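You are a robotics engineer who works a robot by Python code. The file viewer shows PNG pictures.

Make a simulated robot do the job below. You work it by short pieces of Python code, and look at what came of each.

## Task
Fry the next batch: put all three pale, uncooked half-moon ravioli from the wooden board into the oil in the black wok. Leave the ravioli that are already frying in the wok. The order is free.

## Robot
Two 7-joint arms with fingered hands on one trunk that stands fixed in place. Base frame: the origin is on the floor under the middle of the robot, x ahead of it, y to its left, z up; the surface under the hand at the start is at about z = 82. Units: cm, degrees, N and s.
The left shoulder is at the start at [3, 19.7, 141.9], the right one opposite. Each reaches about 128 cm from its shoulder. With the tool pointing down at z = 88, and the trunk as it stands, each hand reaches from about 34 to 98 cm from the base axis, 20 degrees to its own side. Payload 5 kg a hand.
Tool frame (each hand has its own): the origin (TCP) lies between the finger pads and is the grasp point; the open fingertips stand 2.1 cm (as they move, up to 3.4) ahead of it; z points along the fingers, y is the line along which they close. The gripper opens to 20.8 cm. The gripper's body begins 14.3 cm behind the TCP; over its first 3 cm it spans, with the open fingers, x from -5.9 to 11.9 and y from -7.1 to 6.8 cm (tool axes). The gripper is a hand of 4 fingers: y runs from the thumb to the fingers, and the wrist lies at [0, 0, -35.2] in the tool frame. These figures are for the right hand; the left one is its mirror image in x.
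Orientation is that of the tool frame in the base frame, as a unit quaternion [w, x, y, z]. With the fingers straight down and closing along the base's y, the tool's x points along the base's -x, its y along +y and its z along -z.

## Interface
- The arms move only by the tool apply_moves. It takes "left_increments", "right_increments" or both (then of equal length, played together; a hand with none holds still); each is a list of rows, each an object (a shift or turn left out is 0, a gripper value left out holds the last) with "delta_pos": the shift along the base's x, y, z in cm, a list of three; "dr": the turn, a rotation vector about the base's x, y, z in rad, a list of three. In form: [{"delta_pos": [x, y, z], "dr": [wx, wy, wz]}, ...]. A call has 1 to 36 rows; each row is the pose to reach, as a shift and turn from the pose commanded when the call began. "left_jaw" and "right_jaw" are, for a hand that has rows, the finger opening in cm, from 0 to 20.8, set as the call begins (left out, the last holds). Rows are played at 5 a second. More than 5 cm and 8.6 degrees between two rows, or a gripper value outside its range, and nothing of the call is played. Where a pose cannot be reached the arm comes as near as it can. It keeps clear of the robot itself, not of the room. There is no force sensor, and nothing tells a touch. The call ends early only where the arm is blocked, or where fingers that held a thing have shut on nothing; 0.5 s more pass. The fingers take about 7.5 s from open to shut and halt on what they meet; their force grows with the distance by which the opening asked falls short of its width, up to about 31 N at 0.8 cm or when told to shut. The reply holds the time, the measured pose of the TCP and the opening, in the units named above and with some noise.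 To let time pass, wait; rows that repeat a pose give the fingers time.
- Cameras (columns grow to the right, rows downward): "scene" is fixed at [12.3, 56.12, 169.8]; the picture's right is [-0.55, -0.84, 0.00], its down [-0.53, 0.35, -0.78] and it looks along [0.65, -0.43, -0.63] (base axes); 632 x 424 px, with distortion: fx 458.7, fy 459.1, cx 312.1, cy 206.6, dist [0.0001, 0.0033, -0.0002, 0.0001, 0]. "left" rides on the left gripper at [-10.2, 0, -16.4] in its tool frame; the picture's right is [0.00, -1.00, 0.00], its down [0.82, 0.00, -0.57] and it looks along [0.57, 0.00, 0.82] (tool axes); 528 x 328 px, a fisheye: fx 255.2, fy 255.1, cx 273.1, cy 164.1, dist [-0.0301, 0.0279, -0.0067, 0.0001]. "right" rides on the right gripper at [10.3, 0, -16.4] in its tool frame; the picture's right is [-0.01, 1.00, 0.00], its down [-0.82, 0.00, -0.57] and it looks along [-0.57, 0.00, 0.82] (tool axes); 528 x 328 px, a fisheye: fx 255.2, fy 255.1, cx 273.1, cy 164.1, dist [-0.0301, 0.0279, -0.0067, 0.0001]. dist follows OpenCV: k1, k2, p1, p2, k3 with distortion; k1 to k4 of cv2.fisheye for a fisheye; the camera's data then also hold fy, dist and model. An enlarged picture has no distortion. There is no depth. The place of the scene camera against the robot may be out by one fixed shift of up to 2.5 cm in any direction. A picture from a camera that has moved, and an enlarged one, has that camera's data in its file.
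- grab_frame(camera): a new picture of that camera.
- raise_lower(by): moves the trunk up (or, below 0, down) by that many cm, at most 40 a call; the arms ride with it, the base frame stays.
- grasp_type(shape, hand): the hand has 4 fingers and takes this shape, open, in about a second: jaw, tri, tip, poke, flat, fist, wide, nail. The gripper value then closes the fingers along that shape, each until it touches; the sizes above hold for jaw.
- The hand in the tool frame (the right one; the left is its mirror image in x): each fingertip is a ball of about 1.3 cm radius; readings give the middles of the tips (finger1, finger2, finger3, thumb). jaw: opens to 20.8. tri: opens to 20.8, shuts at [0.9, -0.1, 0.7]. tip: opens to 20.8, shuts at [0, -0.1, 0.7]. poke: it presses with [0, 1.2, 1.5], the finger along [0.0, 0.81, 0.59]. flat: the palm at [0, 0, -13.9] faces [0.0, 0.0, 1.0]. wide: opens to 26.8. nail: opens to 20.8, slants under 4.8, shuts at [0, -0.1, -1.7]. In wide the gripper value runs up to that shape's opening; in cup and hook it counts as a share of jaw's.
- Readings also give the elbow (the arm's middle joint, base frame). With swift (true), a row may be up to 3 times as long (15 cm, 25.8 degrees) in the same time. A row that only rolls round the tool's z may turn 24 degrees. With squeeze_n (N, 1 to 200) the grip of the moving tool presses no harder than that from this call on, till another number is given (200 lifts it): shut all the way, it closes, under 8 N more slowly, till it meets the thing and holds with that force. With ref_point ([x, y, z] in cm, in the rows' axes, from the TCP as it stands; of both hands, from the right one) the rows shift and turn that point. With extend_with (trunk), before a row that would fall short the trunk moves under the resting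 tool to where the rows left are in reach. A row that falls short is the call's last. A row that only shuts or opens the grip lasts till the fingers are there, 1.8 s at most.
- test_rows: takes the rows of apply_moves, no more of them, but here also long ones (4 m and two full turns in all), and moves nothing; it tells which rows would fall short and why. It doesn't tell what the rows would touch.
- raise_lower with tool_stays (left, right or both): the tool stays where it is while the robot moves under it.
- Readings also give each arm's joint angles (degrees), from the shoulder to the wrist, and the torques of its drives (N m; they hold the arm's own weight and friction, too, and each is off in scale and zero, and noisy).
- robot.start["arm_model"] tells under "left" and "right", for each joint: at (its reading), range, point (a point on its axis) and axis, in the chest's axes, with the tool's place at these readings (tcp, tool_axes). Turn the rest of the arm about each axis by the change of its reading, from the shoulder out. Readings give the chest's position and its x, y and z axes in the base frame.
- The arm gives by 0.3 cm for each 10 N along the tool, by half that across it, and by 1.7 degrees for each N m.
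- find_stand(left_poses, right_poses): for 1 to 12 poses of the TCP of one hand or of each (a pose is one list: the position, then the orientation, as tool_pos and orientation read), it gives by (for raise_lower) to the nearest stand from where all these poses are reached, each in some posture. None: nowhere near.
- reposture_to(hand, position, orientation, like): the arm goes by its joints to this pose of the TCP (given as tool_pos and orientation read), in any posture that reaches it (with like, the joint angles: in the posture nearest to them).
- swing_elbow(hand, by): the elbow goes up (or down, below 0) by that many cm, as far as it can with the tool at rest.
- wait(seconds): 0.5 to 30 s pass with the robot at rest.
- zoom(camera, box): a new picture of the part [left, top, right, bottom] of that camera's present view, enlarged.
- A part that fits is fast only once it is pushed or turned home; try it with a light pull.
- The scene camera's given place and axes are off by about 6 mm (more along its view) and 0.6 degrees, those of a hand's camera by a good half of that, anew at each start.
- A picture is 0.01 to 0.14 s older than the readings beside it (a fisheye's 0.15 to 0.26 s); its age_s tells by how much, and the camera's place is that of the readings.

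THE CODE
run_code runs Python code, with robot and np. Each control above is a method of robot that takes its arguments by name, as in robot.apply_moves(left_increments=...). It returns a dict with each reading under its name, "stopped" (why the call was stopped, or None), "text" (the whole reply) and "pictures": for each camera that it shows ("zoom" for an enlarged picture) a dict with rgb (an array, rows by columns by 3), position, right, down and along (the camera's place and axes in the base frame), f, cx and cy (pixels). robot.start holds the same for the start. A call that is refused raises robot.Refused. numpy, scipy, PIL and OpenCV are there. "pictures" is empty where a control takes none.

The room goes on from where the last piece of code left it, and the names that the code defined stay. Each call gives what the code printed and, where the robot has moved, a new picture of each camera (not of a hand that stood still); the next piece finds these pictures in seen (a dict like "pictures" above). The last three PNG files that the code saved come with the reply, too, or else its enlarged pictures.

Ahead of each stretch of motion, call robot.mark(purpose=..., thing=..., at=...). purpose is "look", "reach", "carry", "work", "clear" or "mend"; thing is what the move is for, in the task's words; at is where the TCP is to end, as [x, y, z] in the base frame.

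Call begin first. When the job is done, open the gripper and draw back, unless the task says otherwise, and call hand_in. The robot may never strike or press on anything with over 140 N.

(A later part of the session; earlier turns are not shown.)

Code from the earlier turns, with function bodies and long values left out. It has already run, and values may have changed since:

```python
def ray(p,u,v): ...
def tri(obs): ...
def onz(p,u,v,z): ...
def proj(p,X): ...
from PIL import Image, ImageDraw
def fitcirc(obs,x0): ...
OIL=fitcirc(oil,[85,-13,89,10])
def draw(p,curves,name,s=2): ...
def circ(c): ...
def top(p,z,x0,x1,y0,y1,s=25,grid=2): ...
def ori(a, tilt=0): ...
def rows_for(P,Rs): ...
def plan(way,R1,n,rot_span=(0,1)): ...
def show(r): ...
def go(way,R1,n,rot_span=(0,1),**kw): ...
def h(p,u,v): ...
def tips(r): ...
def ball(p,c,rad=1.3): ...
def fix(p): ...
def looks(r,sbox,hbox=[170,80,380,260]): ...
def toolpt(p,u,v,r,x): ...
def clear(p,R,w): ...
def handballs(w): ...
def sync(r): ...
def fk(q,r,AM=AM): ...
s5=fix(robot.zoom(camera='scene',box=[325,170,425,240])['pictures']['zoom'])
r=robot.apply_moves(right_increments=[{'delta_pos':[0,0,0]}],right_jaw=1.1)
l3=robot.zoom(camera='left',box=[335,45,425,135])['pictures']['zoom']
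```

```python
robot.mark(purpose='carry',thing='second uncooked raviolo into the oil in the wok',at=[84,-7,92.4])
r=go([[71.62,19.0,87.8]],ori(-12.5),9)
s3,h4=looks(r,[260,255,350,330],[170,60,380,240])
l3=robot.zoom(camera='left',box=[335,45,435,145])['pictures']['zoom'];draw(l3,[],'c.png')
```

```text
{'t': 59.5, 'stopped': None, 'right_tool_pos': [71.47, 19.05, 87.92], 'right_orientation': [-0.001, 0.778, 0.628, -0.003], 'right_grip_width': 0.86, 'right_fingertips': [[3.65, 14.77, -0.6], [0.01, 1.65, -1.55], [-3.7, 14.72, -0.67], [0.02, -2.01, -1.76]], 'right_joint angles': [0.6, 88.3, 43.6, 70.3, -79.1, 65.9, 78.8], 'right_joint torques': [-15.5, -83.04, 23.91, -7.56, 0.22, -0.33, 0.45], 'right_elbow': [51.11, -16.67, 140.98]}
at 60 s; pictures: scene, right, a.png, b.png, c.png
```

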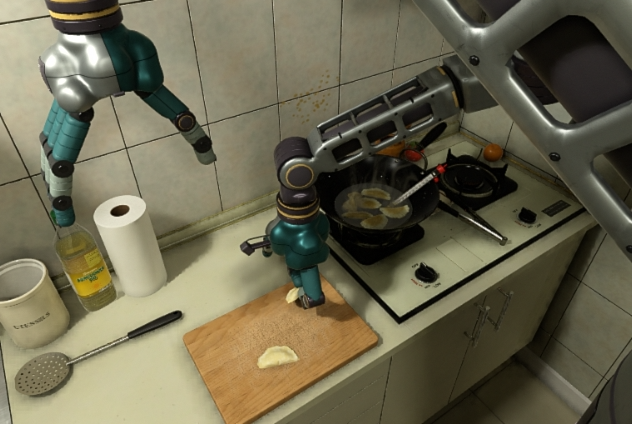

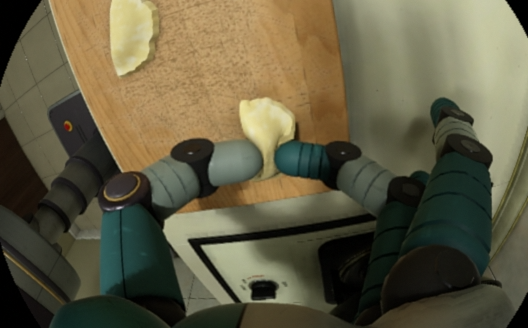

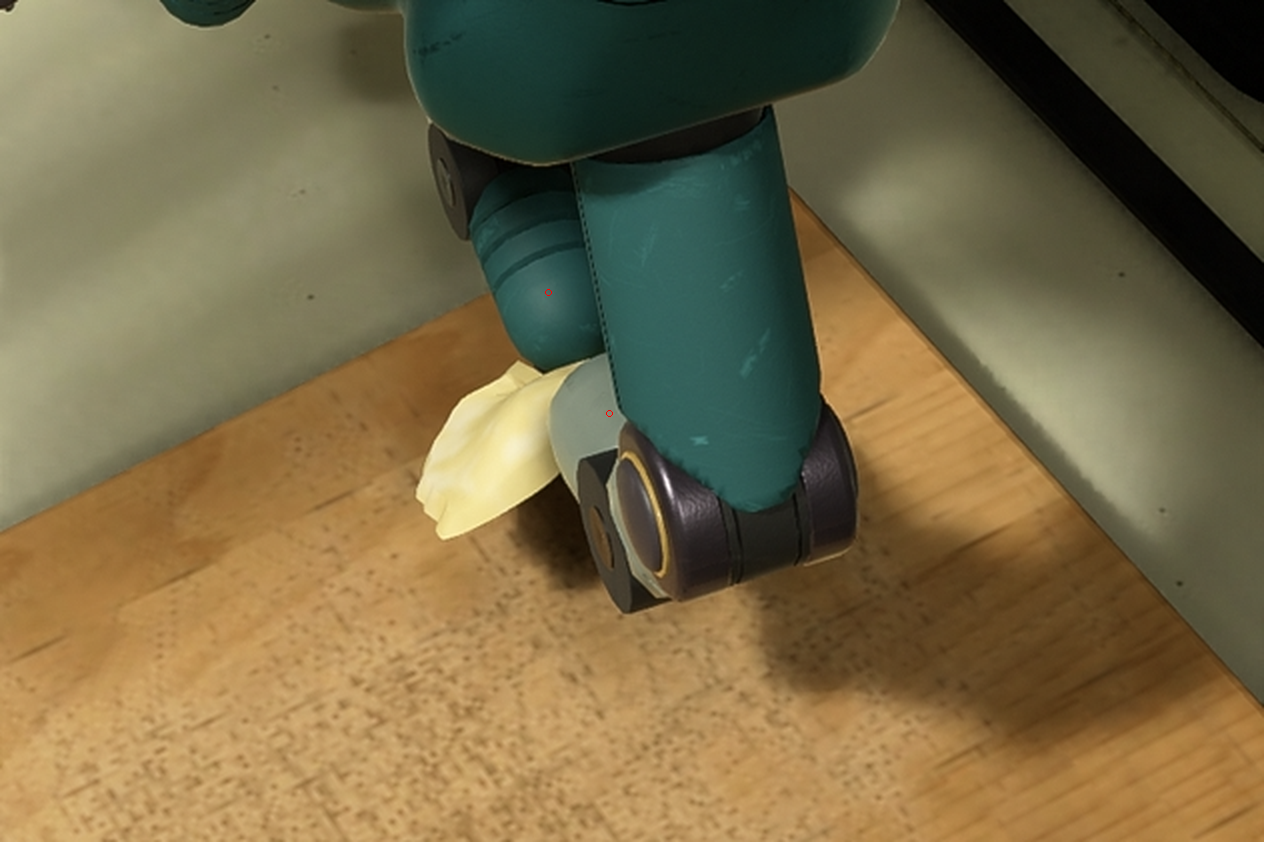

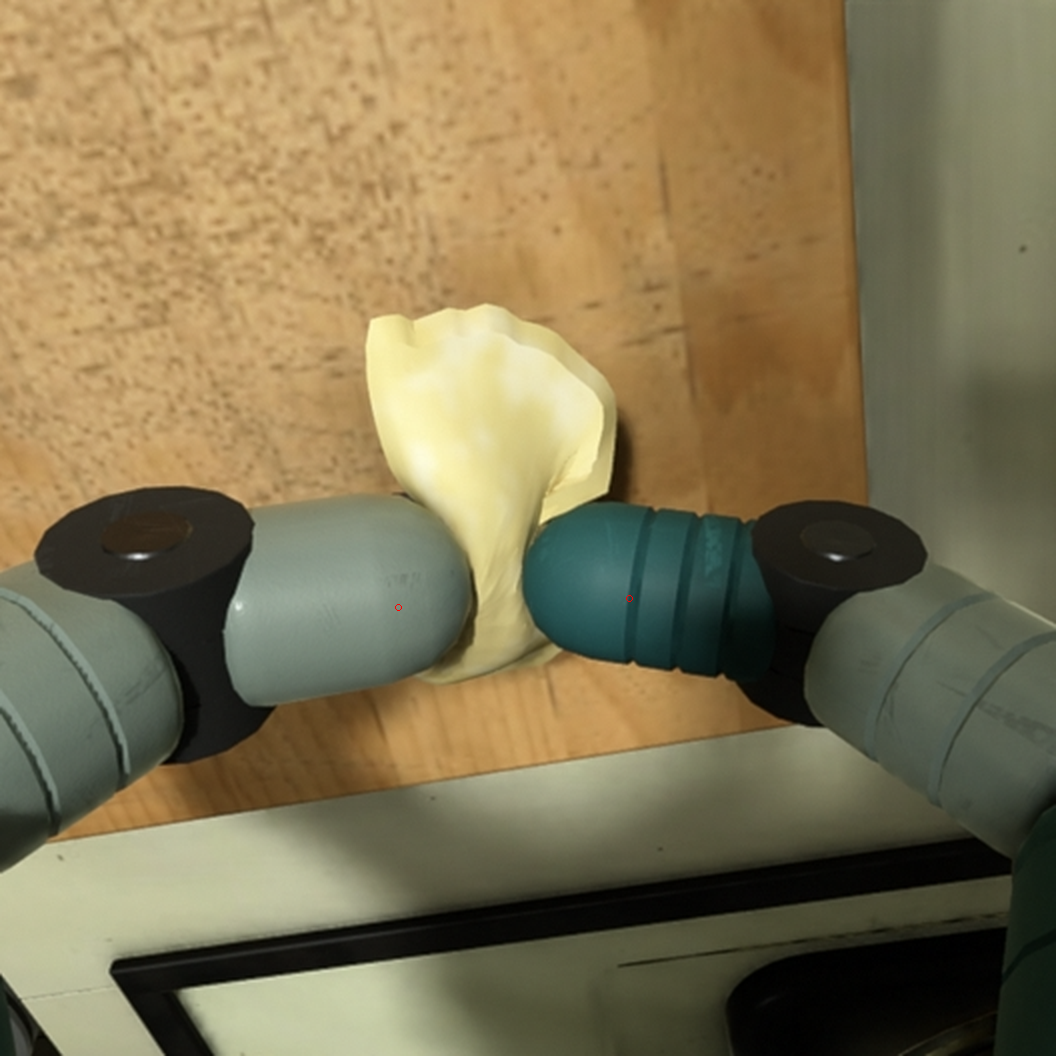

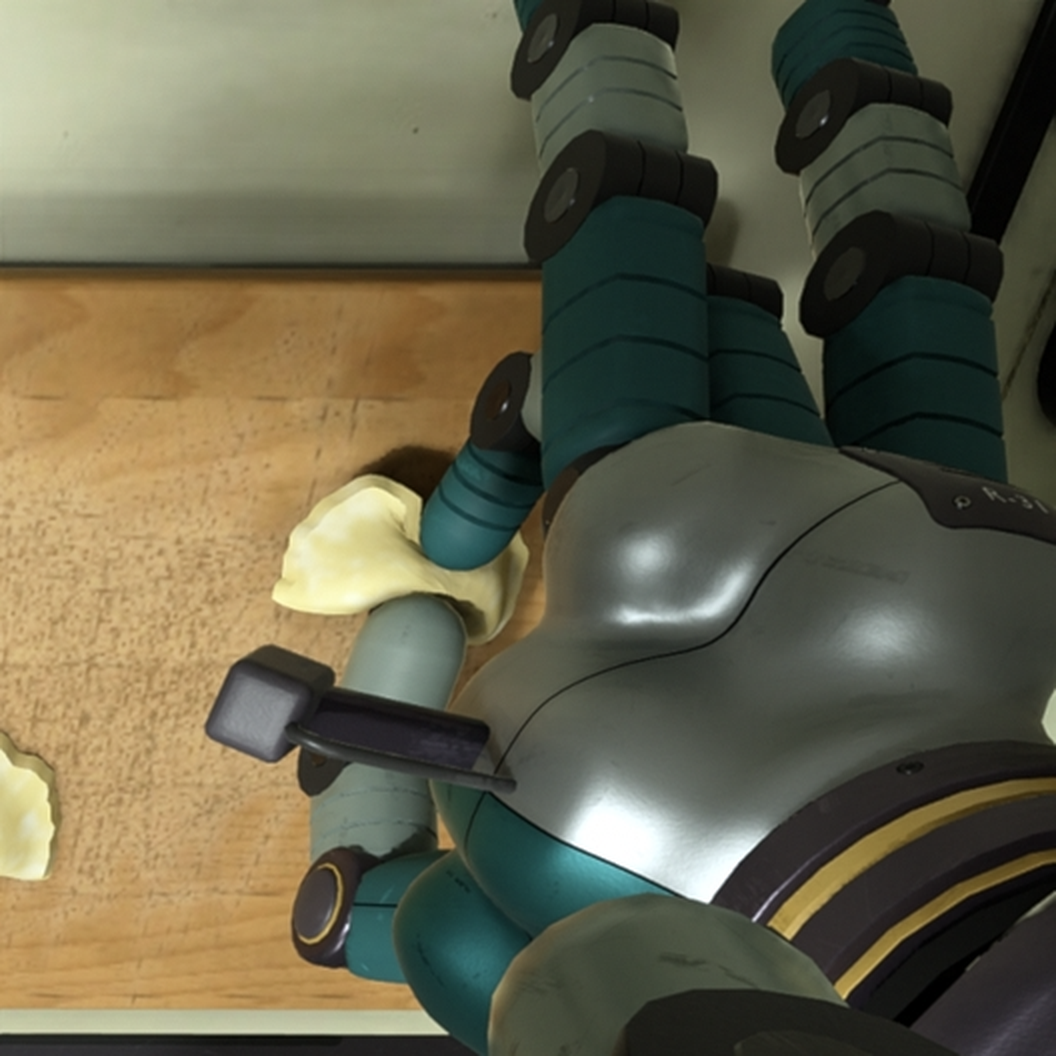

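```python
def handballs(w):
    B=[]
    def seg(a,b,rad):
        for t in np.linspace(0,1,7): B.append((*(np.array(a)*(1-t)+np.array(b)*t),rad))
    k=w/2
    seg((0,k+1.2,-1.5),(0,k+4.4,-1.75),1.5);seg((0,k+4.4,-1.75),(0,k+7.5,-4.8),1.7)
    seg((0,-k-1.5,-1.7),(0,-k-5.2,-1.87),1.7);seg((0,-k-5.2,-1.87),(0,-k-8.3,-5.0),1.8)
    B.append((0,k+.4,-.1,.2));B.append((0,-k-.5,-.1,.2))
    for x in (-3.7,3.7):
        seg((x,15.0,-.3),(x,6,-11),1.45);seg((x,16.8,-1.6),(x,6,-11),1.45)
    return np.array(B)
for pos in [(86.8,-15.6),(88,-16),(85.5,-13.5),(82,-12.5),(83,-11),(83.5,-8),(83.5,-6.5)]:
    out=[]
    for a in range(-40,131,10):
        best=None
        for t in range(0,30,2):
            R=ori(a,t)
            for z in np.arange(90.8,96,.2):
                c=clear([*pos,z],R,3.6)
                if c['wok']>1.1 and c['low']>90.7:
                    if best is None or z<best[0]: best=(round(float(z),1),t)
                    break
        out.append((a,best))
    print(pos,out)
```

```text
(86.8, -15.6) [(-40, (93.2, 20)), (-30, (93.2, 20)), (-20, (93.2, 20)), (-10, (93.2, 20)), (0, (93.2, 20)), (10, (93.2, 20)), (20, (93.2, 18)), (30, (93.0, 18)), (40, (93.0, 18)), (50, (93.0, 16)), (60, (92.8, 16)), (70, (92.6, 14)), (80, (92.4, 12)), (90, (92.6, 10)), (100, (92.4, 10)), (110, (92.4, 8)), (120, (92.2, 8)), (130, (92.2, 8))]
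(88, -16) [(-40, (93.0, 18)), (-30, (93.2, 18)), (-20, (93.2, 18)), (-10, (93.2, 20)), (0, (93.2, 20)), (10, (93.2, 20)), (20, (93.2, 20)), (30, (93.2, 20)), (40, (93.2, 20)), (50, (93.0, 18)), (60, (93.2, 16)), (70, (93.0, 14)), (80, (92.8, 12)), (90, (93.0, 10)), (100, (92.8, 8)), (110, (92.6, 6)), (120, (92.8, 4)), (130, (92.6, 4))]
(85.5, -13.5) [(-40, (93.0, 16)), (-30, (93.0, 16)), (-20, (93.0, 16)), (-10, (93.0, 16)), (0, (93.0, 16)), (10, (93.0, 16)), (20, (93.0, 16)), (30, (93.0, 16)), (40, (92.8, 16)), (50, (92.8, 16)), (60, (92.8, 16)), (70, (92.8, 16)), (80, (92.8, 16)), (90, (92.8, 16)), (100, (92.8, 16)), (110, (92.8, 14)), (120, (92.8, 14)), (130, (92.6, 14))]
(82, -12.5) [(-40, (92.4, 8)), (-30, (92.6, 6)), (-20, (92.4, 6)), (-10, (92.4, 6)), (0, (92.6, 8)), (10, (92.4, 8)), (20, (92.6, 10)), (30, (92.8, 12)), (40, (92.8, 12)), (50, (92.8, 14)), (60, (92.8, 16)), (70, (93.0, 18)), (80, (93.0, 18)), (90, (93.2, 18)), (100, (93.2, 20)), (110, (93.2, 20)), (120, (93.2, 20)), (130, (93.2, 20))]
(83, -11) [(-40, (92.6, 6)), (-30, (92.4, 8)), (-20, (92.6, 8)), (-10, (92.6, 10)), (0, (92.6, 12)), (10, (92.8, 14)), (20, (92.8, 16)), (30, (93.0, 16)), (40, (93.0, 18)), (50, (93.2, 18)), (60, (93.2, 20)), (70, (93.2, 20)), (80, (93.2, 20)), (90, (93.2, 20)), (100, (93.2, 20)), (110, (93.2, 20)), (120, (93.2, 20)), (130, (93.2, 20))]
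(83.5, -8) [(-40, (93.4, 2)), (-30, (93.8, 6)), (-20, (93.8, 8)), (-10, (93.8, 12)), (0, (94.0, 14)), (10, (93.6, 18)), (20, (93.2, 20)), (30, (93.2, 18)), (40, (93.2, 18)), (50, (93.2, 20)), (60, (93.2, 18)), (70, (93.0, 18)), (80, (92.8, 16)), (90, (92.8, 14)), (100, (92.8, 14)), (110, (92.6, 14)), (120, (92.8, 14)), (130, (92.8, 16))]
(83.5, -6.5) [(-40, (94.0, 0)), (-30, (94.4, 4)), (-20, (94.6, 8)), (-10, (95.0, 10)), (0, (94.4, 14)), (10, (93.8, 16)), (20, (93.0, 18)), (30, (93.2, 18)), (40, (93.2, 20)), (50, (93.0, 18)), (60, (92.8, 16)), (70, (92.6, 14)), (80, (92.4, 12)), (90, (92.2, 10)), (100, (92.0, 10)), (110, (92.2, 10)), (120, (92.2, 12)), (130, (92.4, 14))]
at 60 s; pictures: none, as the robot has not moved
```

```python
tgt=[87.1,-15.6,93.2];Rt=ori(-32,20)
way=[[73,15,96],[78,4,101.3],[83.5,-7.5,100],[86.5,-14.2,96.5],tgt]
P,Rs=plan(way,Rt,30,(0.05,.85))
cl=[clear(p,R,1) for p,R in zip(P,Rs)];print([float(c['wok']) for c in cl],max(c['xmax'] for c in cl),clear(tgt,Rt,3.6))
t=robot.test_rows(right_increments=rows_for(P,Rs))['text'];print(t)
if min(c['wok'] for c in cl)>1.0 and t.startswith('every'):
    robot.mark(purpose='carry',thing='second uncooked raviolo into the oil in the wok',at=tgt)
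    r=go(way,Rt,30,(0.05,.85))
    s3,h4=looks(r,[310,130,450,250],[115,60,385,280])
```

```text
[7.73, 7.49, 7.13, 6.62, 5.82, 4.83, 3.8, 3.04, 2.3, 2.35, 3.51, 5.36, 6.19, 6.04, 5.47, 4.86, 3.99, 3.88, 4.51, 5.04, 5.37, 5.9, 6.48, 5.47, 4.55, 3.58, 2.71, 2.05, 1.65, 1.51] 103.4 {'wok': np.float64(1.51), 'low': np.float64(90.76), 'xmax': np.float64(103.4)}
every row is in reach
right fingertips at the last pose, as now bent (base frame): [[100.7, -19.7, 99.1], [87.8, -16.0, 95.3], [96.7, -25.9, 99.2], [84.9, -14.2, 94.3]]
{'t': 66.0, 'stopped': None, 'right_tool_pos': [86.98, -15.48, 93.3], 'right_orientation': [0.151, 0.862, 0.477, 0.081], 'right_grip_width': 1.16, 'right_fingertips': [[3.73, 16.44, -1.99], [-0.01, 1.83, -1.65], [-3.69, 16.38, -1.87], [-0.01, -2.2, -1.89]], 'right_joint angles': [18.1, 71.3, 35.3, 81.0, -93.9, 57.0, 93.3], 'right_joint torques': [-17.26, -84.91, 23.13, -11.26, -0.86, 0.02, 0.31], 'right_elbow': [47.79, -35.03, 149.06]}
at 66 s; pictures: scene, right, a.png, b.png
```

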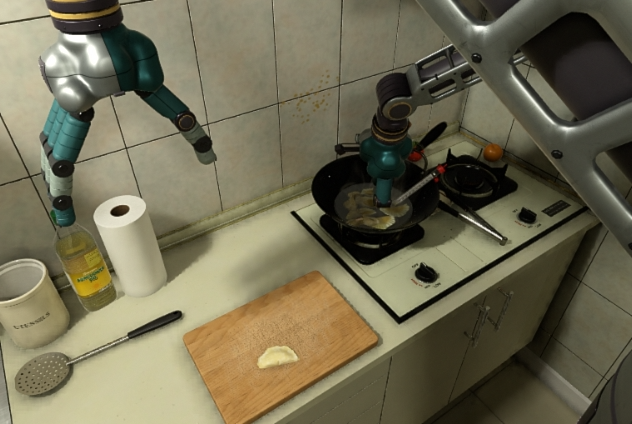

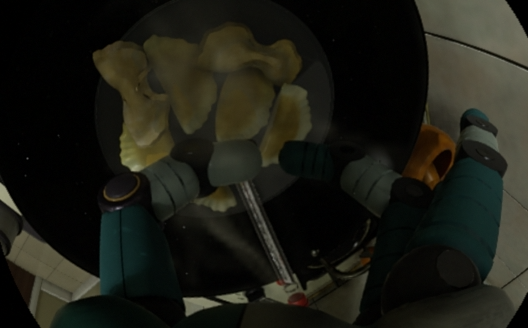

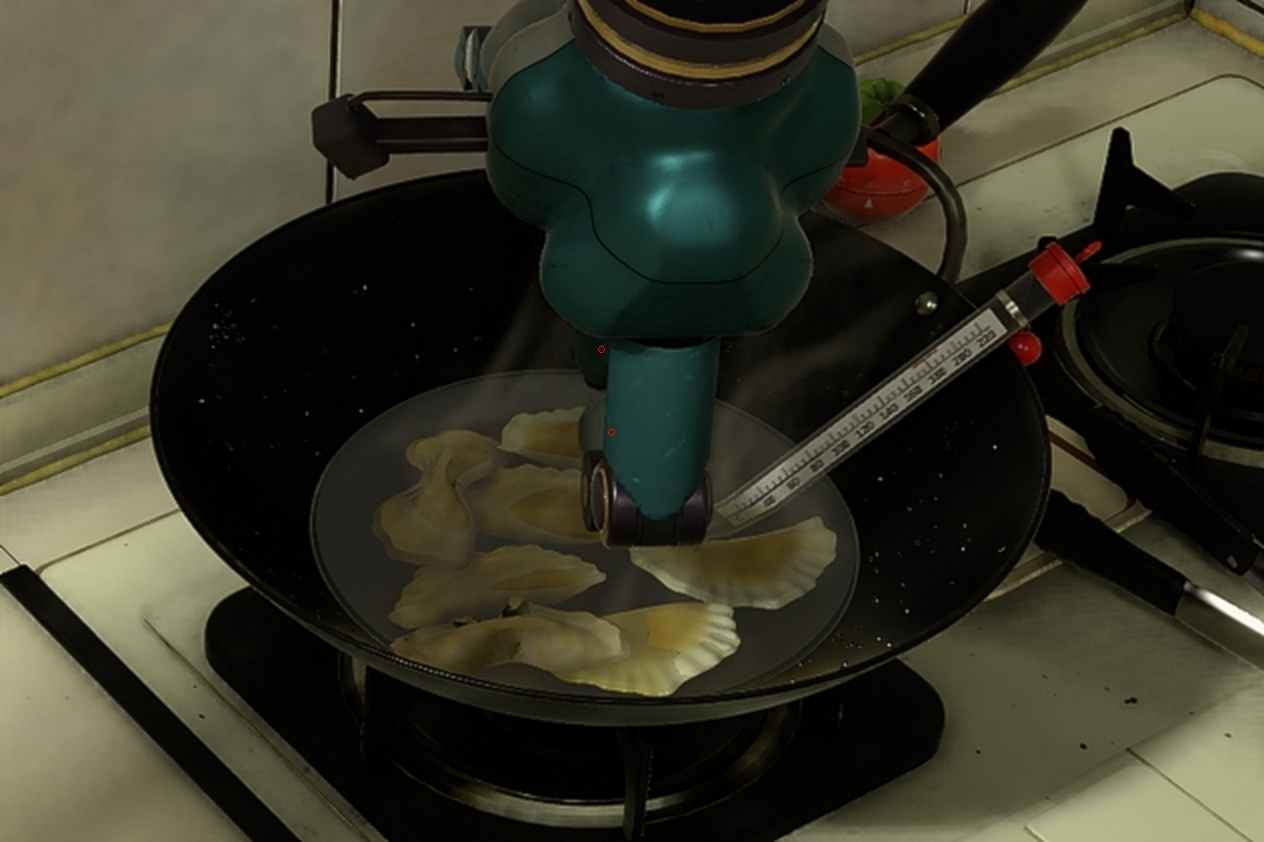

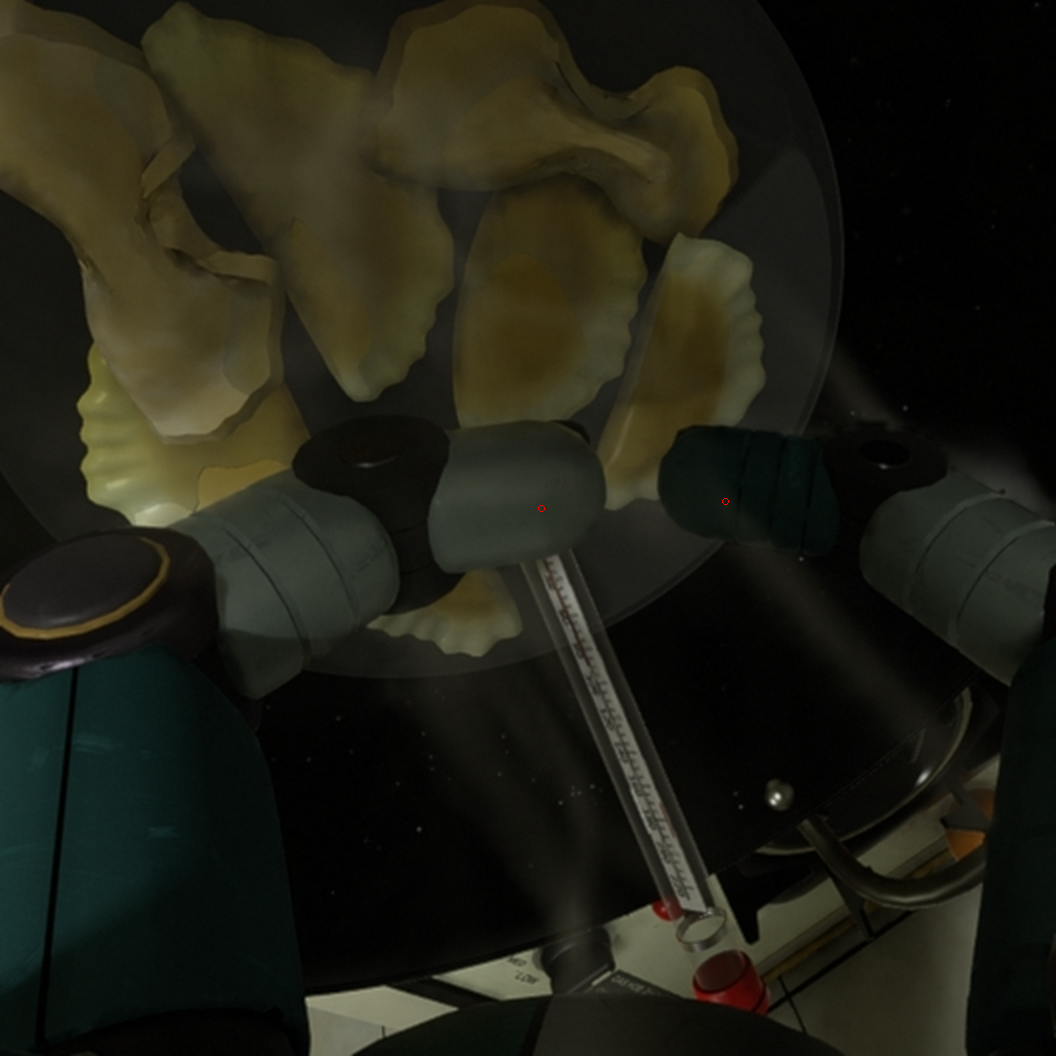

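```python
def bright(p,g=2.0):
    p=dict(p);p['rgb']=np.clip(255*(p['rgb']/255.)**0.8*g*0.8,0,255).astype(np.uint8);return p
s6=bright(fix(robot.zoom(camera='scene',box=[330,180,415,240])['pictures']['zoom']))
h6=bright(robot.zoom(camera='right',box=[75,15,235,175])['pictures']['zoom'])
l6=bright(robot.zoom(camera='left',box=[460,35,512,95])['pictures']['zoom'])
draw(s6,[(circ(OIL[0]),'lime')],'a.png');draw(h6,[],'b.png');draw(l6,[],'c.png')
```

```text
at 66 s; pictures: a.png, b.png, c.png
```

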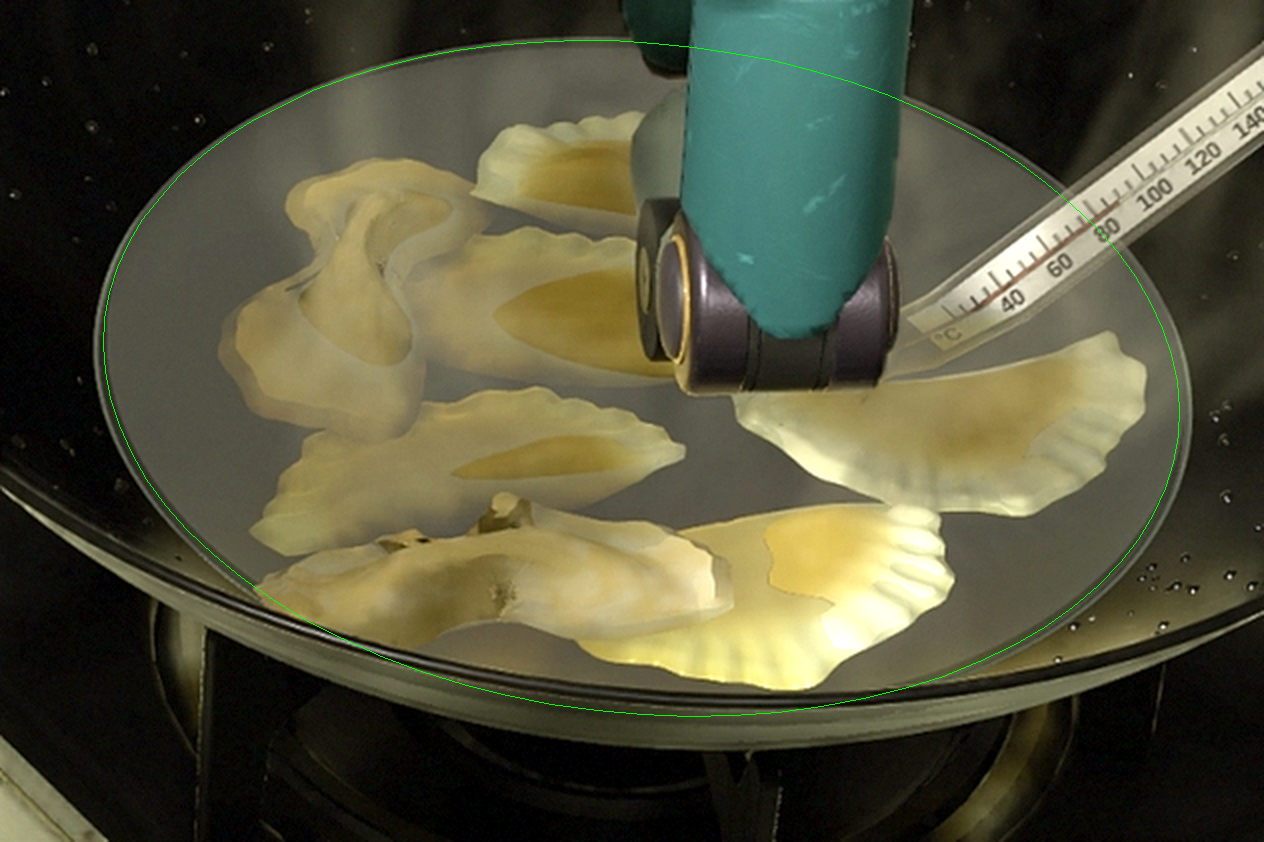

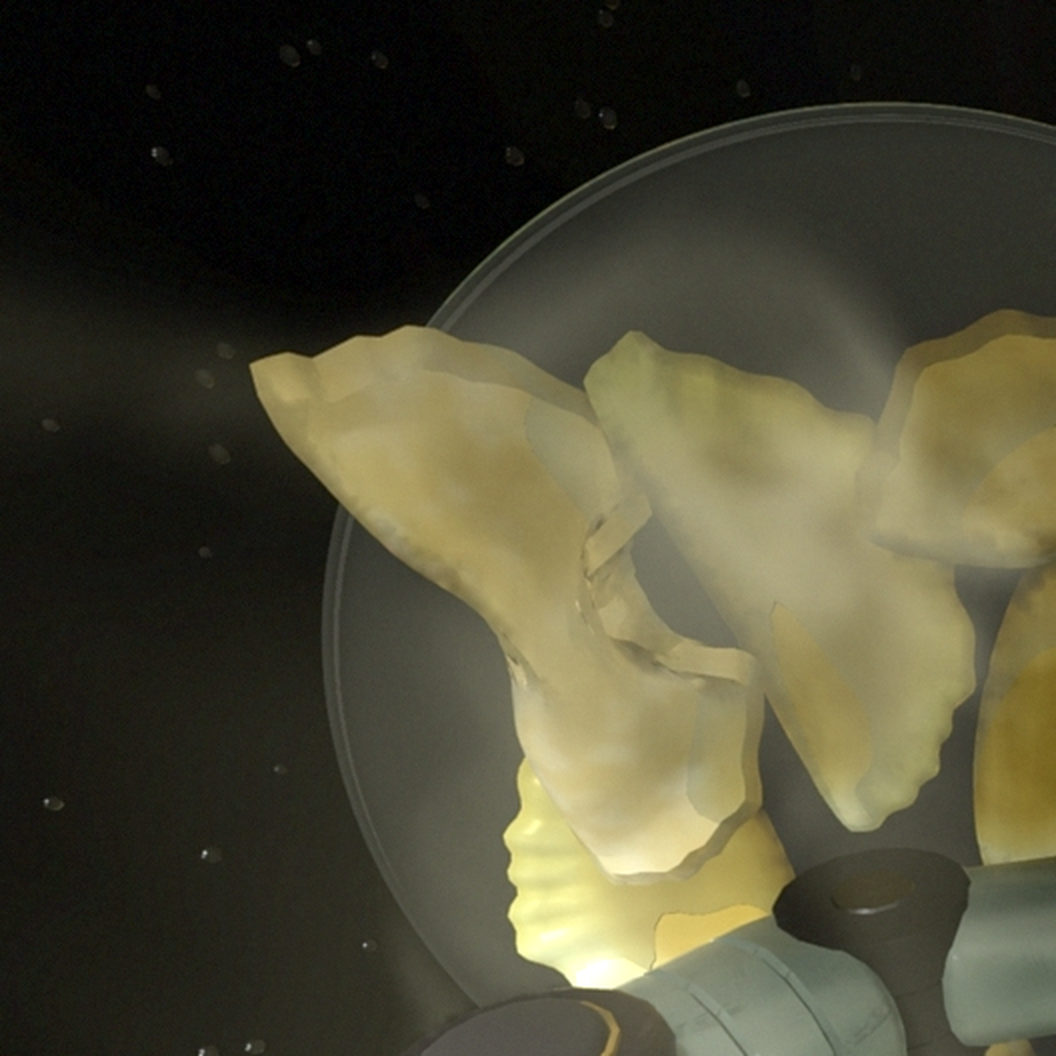

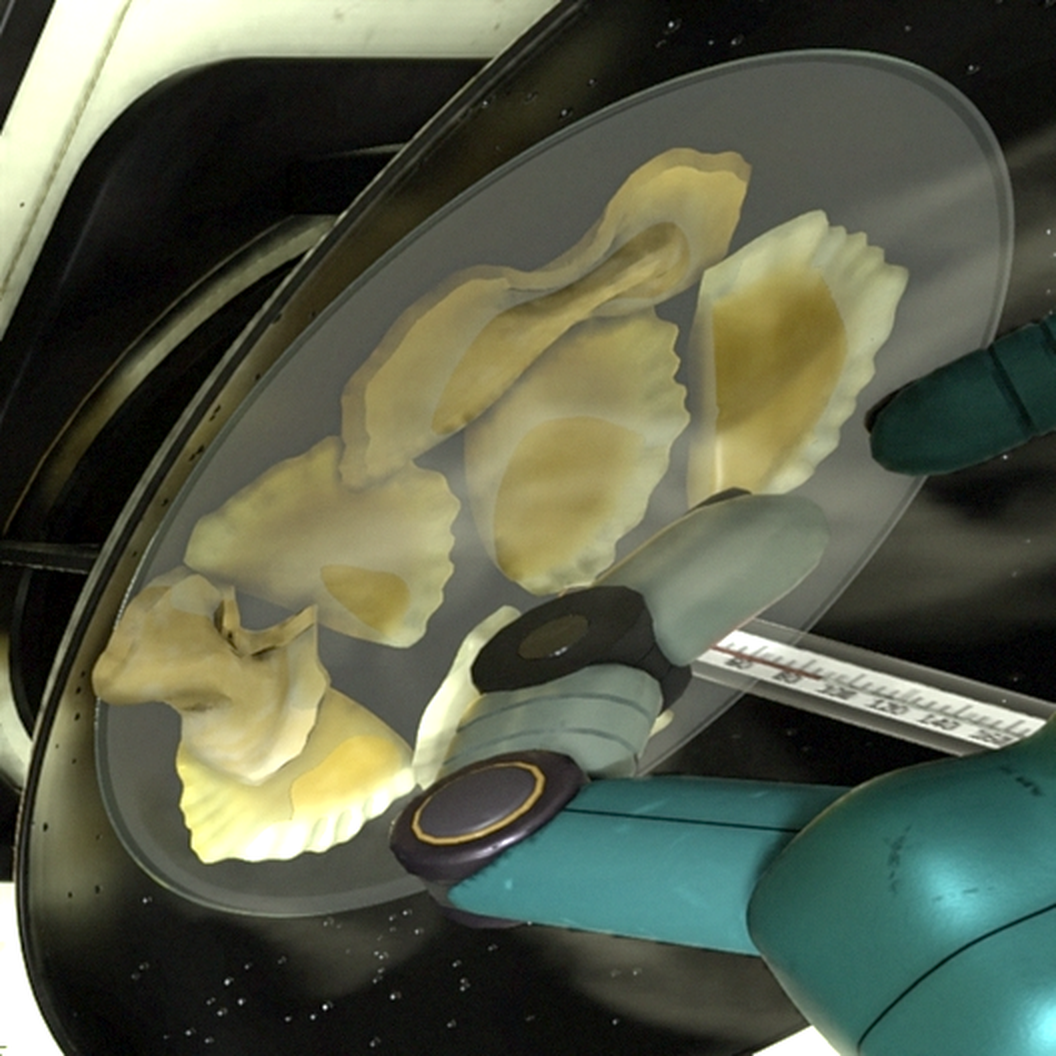

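```python
print('pole',tri([h(s6,503,596),h(h6,514,660),h(l6,207,707)]),'corner',tri([h(h6,250,364),h(l6,95,680)]),'tipR',tri([h(s6,502,494),h(h6,752,657),h(l6,316,606)]))
way=[[85.8,-13,97.3],[81.5,-3,101],[71,15,99.5],[64,28,92.5],[62.5,30.65,87.5]]
P,Rs=plan(way,ori(-19),28,(0.2,.92))
cl=[clear(p,R,4.7) for p,R in zip(P,Rs)];print([float(c['wok']) for c in cl],[float(c['low']) for c in cl][:4])
t=robot.test_rows(right_increments=rows_for(P,Rs))['text'];print(t)
if min(c['wok'] for c in cl)>1.0 and t.startswith('every'):
    robot.mark(purpose='reach',thing='third uncooked raviolo on the wooden board',at=[62.5,30.65,83.8])
    r=go(way,ori(-19),28,(0.2,.92),right_jaw=4.8)
    s3,h4=looks(r,[235,310,325,385],[170,60,380,240])
    Image.fromarray(top(h4,83.8,56,69,24,38,60,1)).save('c.png');print(tips(r).round(2))
```

```text
pole (array([80.67, -6.11, 90.19]), [0.35, 0.4, 0.34]) corner (array([81.82, -1.59, 91.27]), [0.11, 0.11]) tipR (array([83.33, -8.27, 89.7 ]), [0.29, 0.33, 0.28])
[1.69, 2.23, 3.13, 4.35, 4.6, 4.2, 3.67, 3.49, 3.08, 3.09, 4.07, 5.0, 5.71, 6.46, 6.16, 5.15, 5.41, 6.74, 8.43, 10.3, 12.19, 13.88, 15.27, 16.34, 17.21, 17.85, 18.24, 18.37] [90.76, 91.3, 92.17, 93.29]
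every row is in reach
right fingertips at the last pose, as now bent (base frame): [[79.1, 28.9, 89.5], [64.2, 30.1, 89.1], [76.7, 21.9, 89.4], [60.4, 31.4, 89.5]]
{'t': 71.9, 'stopped': None, 'right_tool_pos': [62.39, 30.79, 87.45], 'right_orientation': [-0.001, 0.815, 0.58, -0.002], 'right_grip_width': 4.83, 'right_fingertips': [[3.73, 16.44, -1.99], [-0.04, 3.65, -1.62], [-3.69, 16.38, -1.87], [0.04, -4.04, -1.82]], 'right_joint angles': [-8.9, 92.0, 43.8, 71.8, -80.1, 65.3, 97.5], 'right_joint torques': [-14.13, -83.18, 24.6, -6.37, 0.09, -0.35, 0.45], 'right_elbow': [49.78, -8.48, 140.87]}
[[79.15 28.93 89.37]
 [65.83 29.56 89.06]
 [76.67 21.94 89.26]
 [58.59 32.15 89.29]]
at 72 s; pictures: scene, right, a.png, b.png, c.png
```

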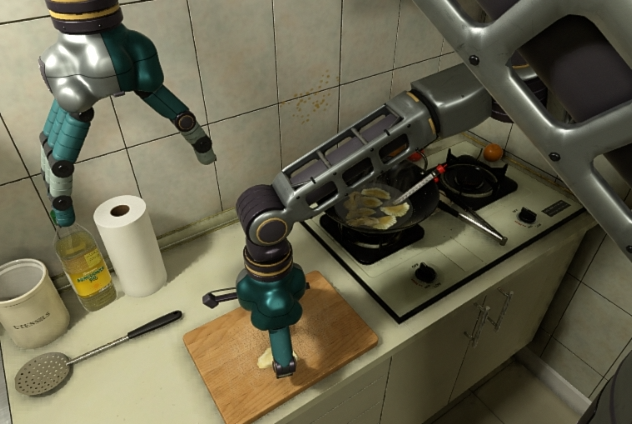

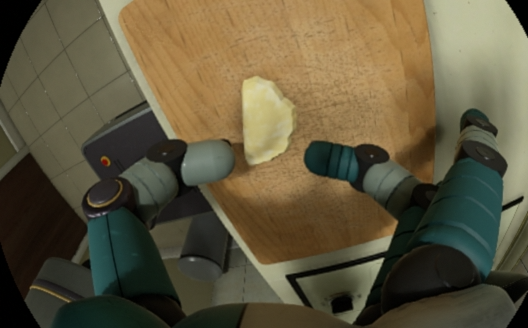

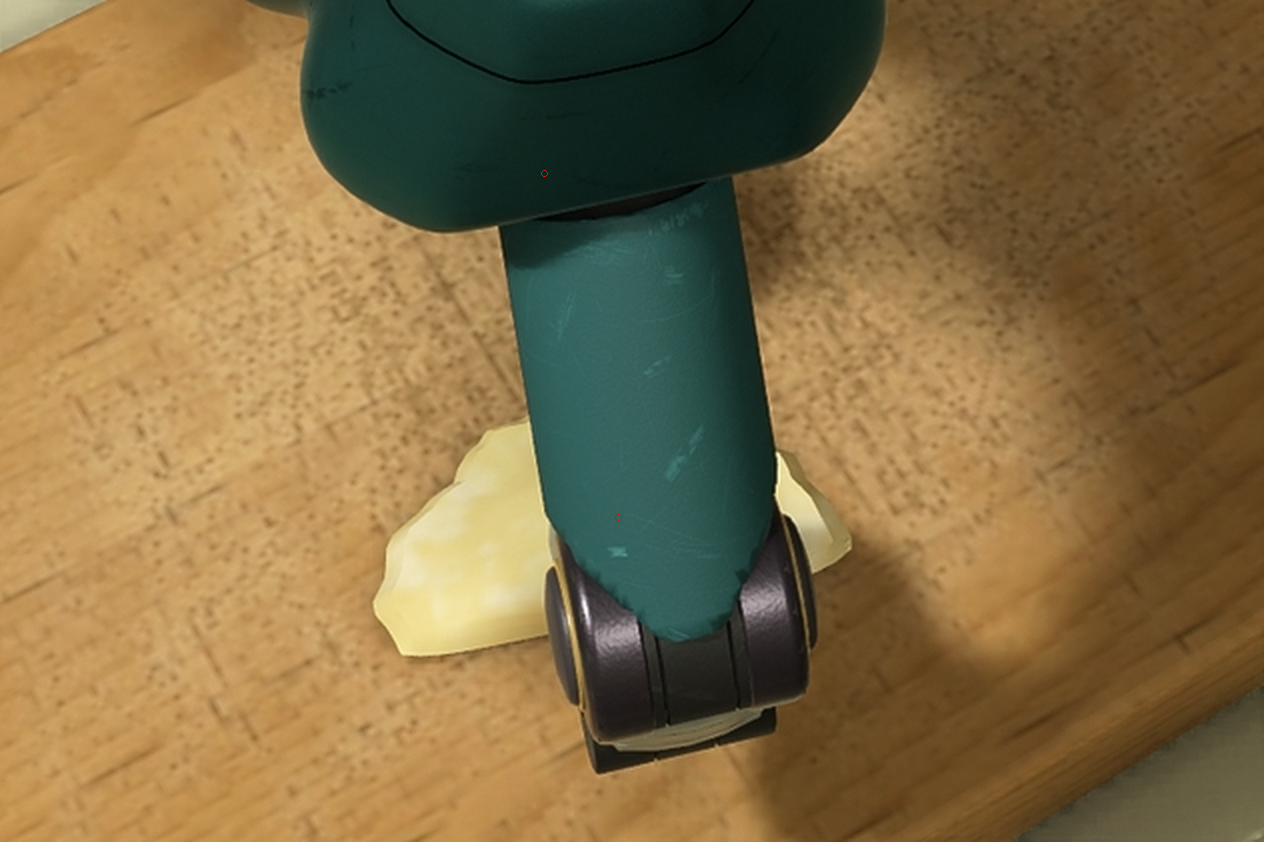

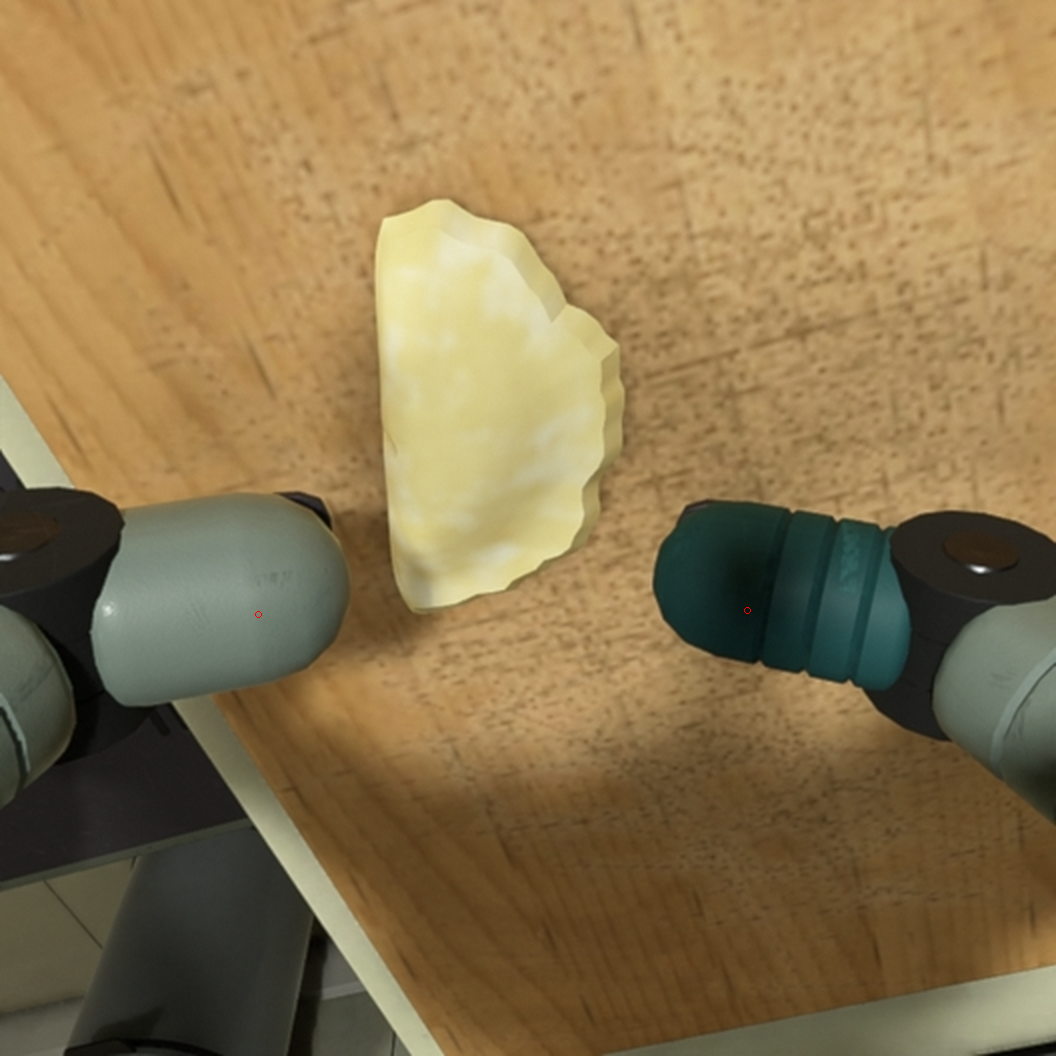

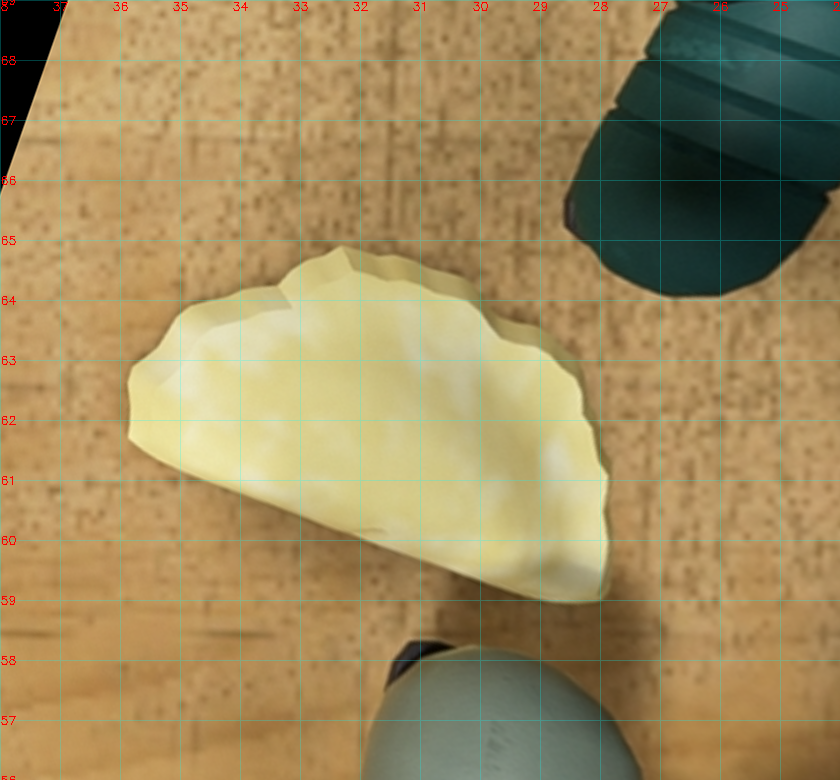

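```python
r=go([[62.45,30.58,83.75]],ori(-19),5)
r=robot.apply_moves(right_increments=[{'delta_pos':[0,0,0]}]*4,right_jaw=0.7,squeeze_n=8);show(r)
s3,h4=looks(r,[235,310,325,385],[170,60,380,240])
l3=robot.zoom(camera='left',box=[290,75,370,155])['pictures']['zoom'];draw(l3,[],'c.png')
```

```text
{'t': 73.4, 'stopped': None, 'right_tool_pos': [62.15, 30.67, 83.97], 'right_orientation': [-0.001, 0.815, 0.58, -0.001], 'right_grip_width': 4.82, 'right_fingertips': [[3.73, 16.44, -1.99], [-0.04, 3.65, -1.62], [-3.69, 16.38, -1.87], [0.04, -4.04, -1.82]], 'right_joint angles': [-8.5, 94.9, 42.9, 70.0, -81.8, 63.7, 97.2], 'right_joint torques': [-12.91, -79.93, 22.71, -6.04, 0.13, -0.17, 0.28], 'right_elbow': [49.38, -8.09, 138.58]}
{'t': 75.5, 'stopped': None, 'right_tool_pos': [62.73, 30.62, 84.19], 'right_orientation': [0.014, 0.814, 0.58, 0.012], 'right_grip_width': 0.66, 'right_fingertips': [[3.71, 14.6, -0.57], [-0.02, 1.01, -1.72], [-3.75, 14.63, -0.55], [-0.03, -2.24, -1.9]], 'right_joint angles': [-9.2, 94.1, 41.9, 71.3, -83.6, 63.1, 99.7], 'right_joint torques': [-14.29, -68.47, 21.99, -2.34, 1.68, -0.8, 0.3], 'right_elbow': [49.26, -7.69, 139.13]}
at 75 s; pictures: scene, right, a.png, b.png, c.png
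```

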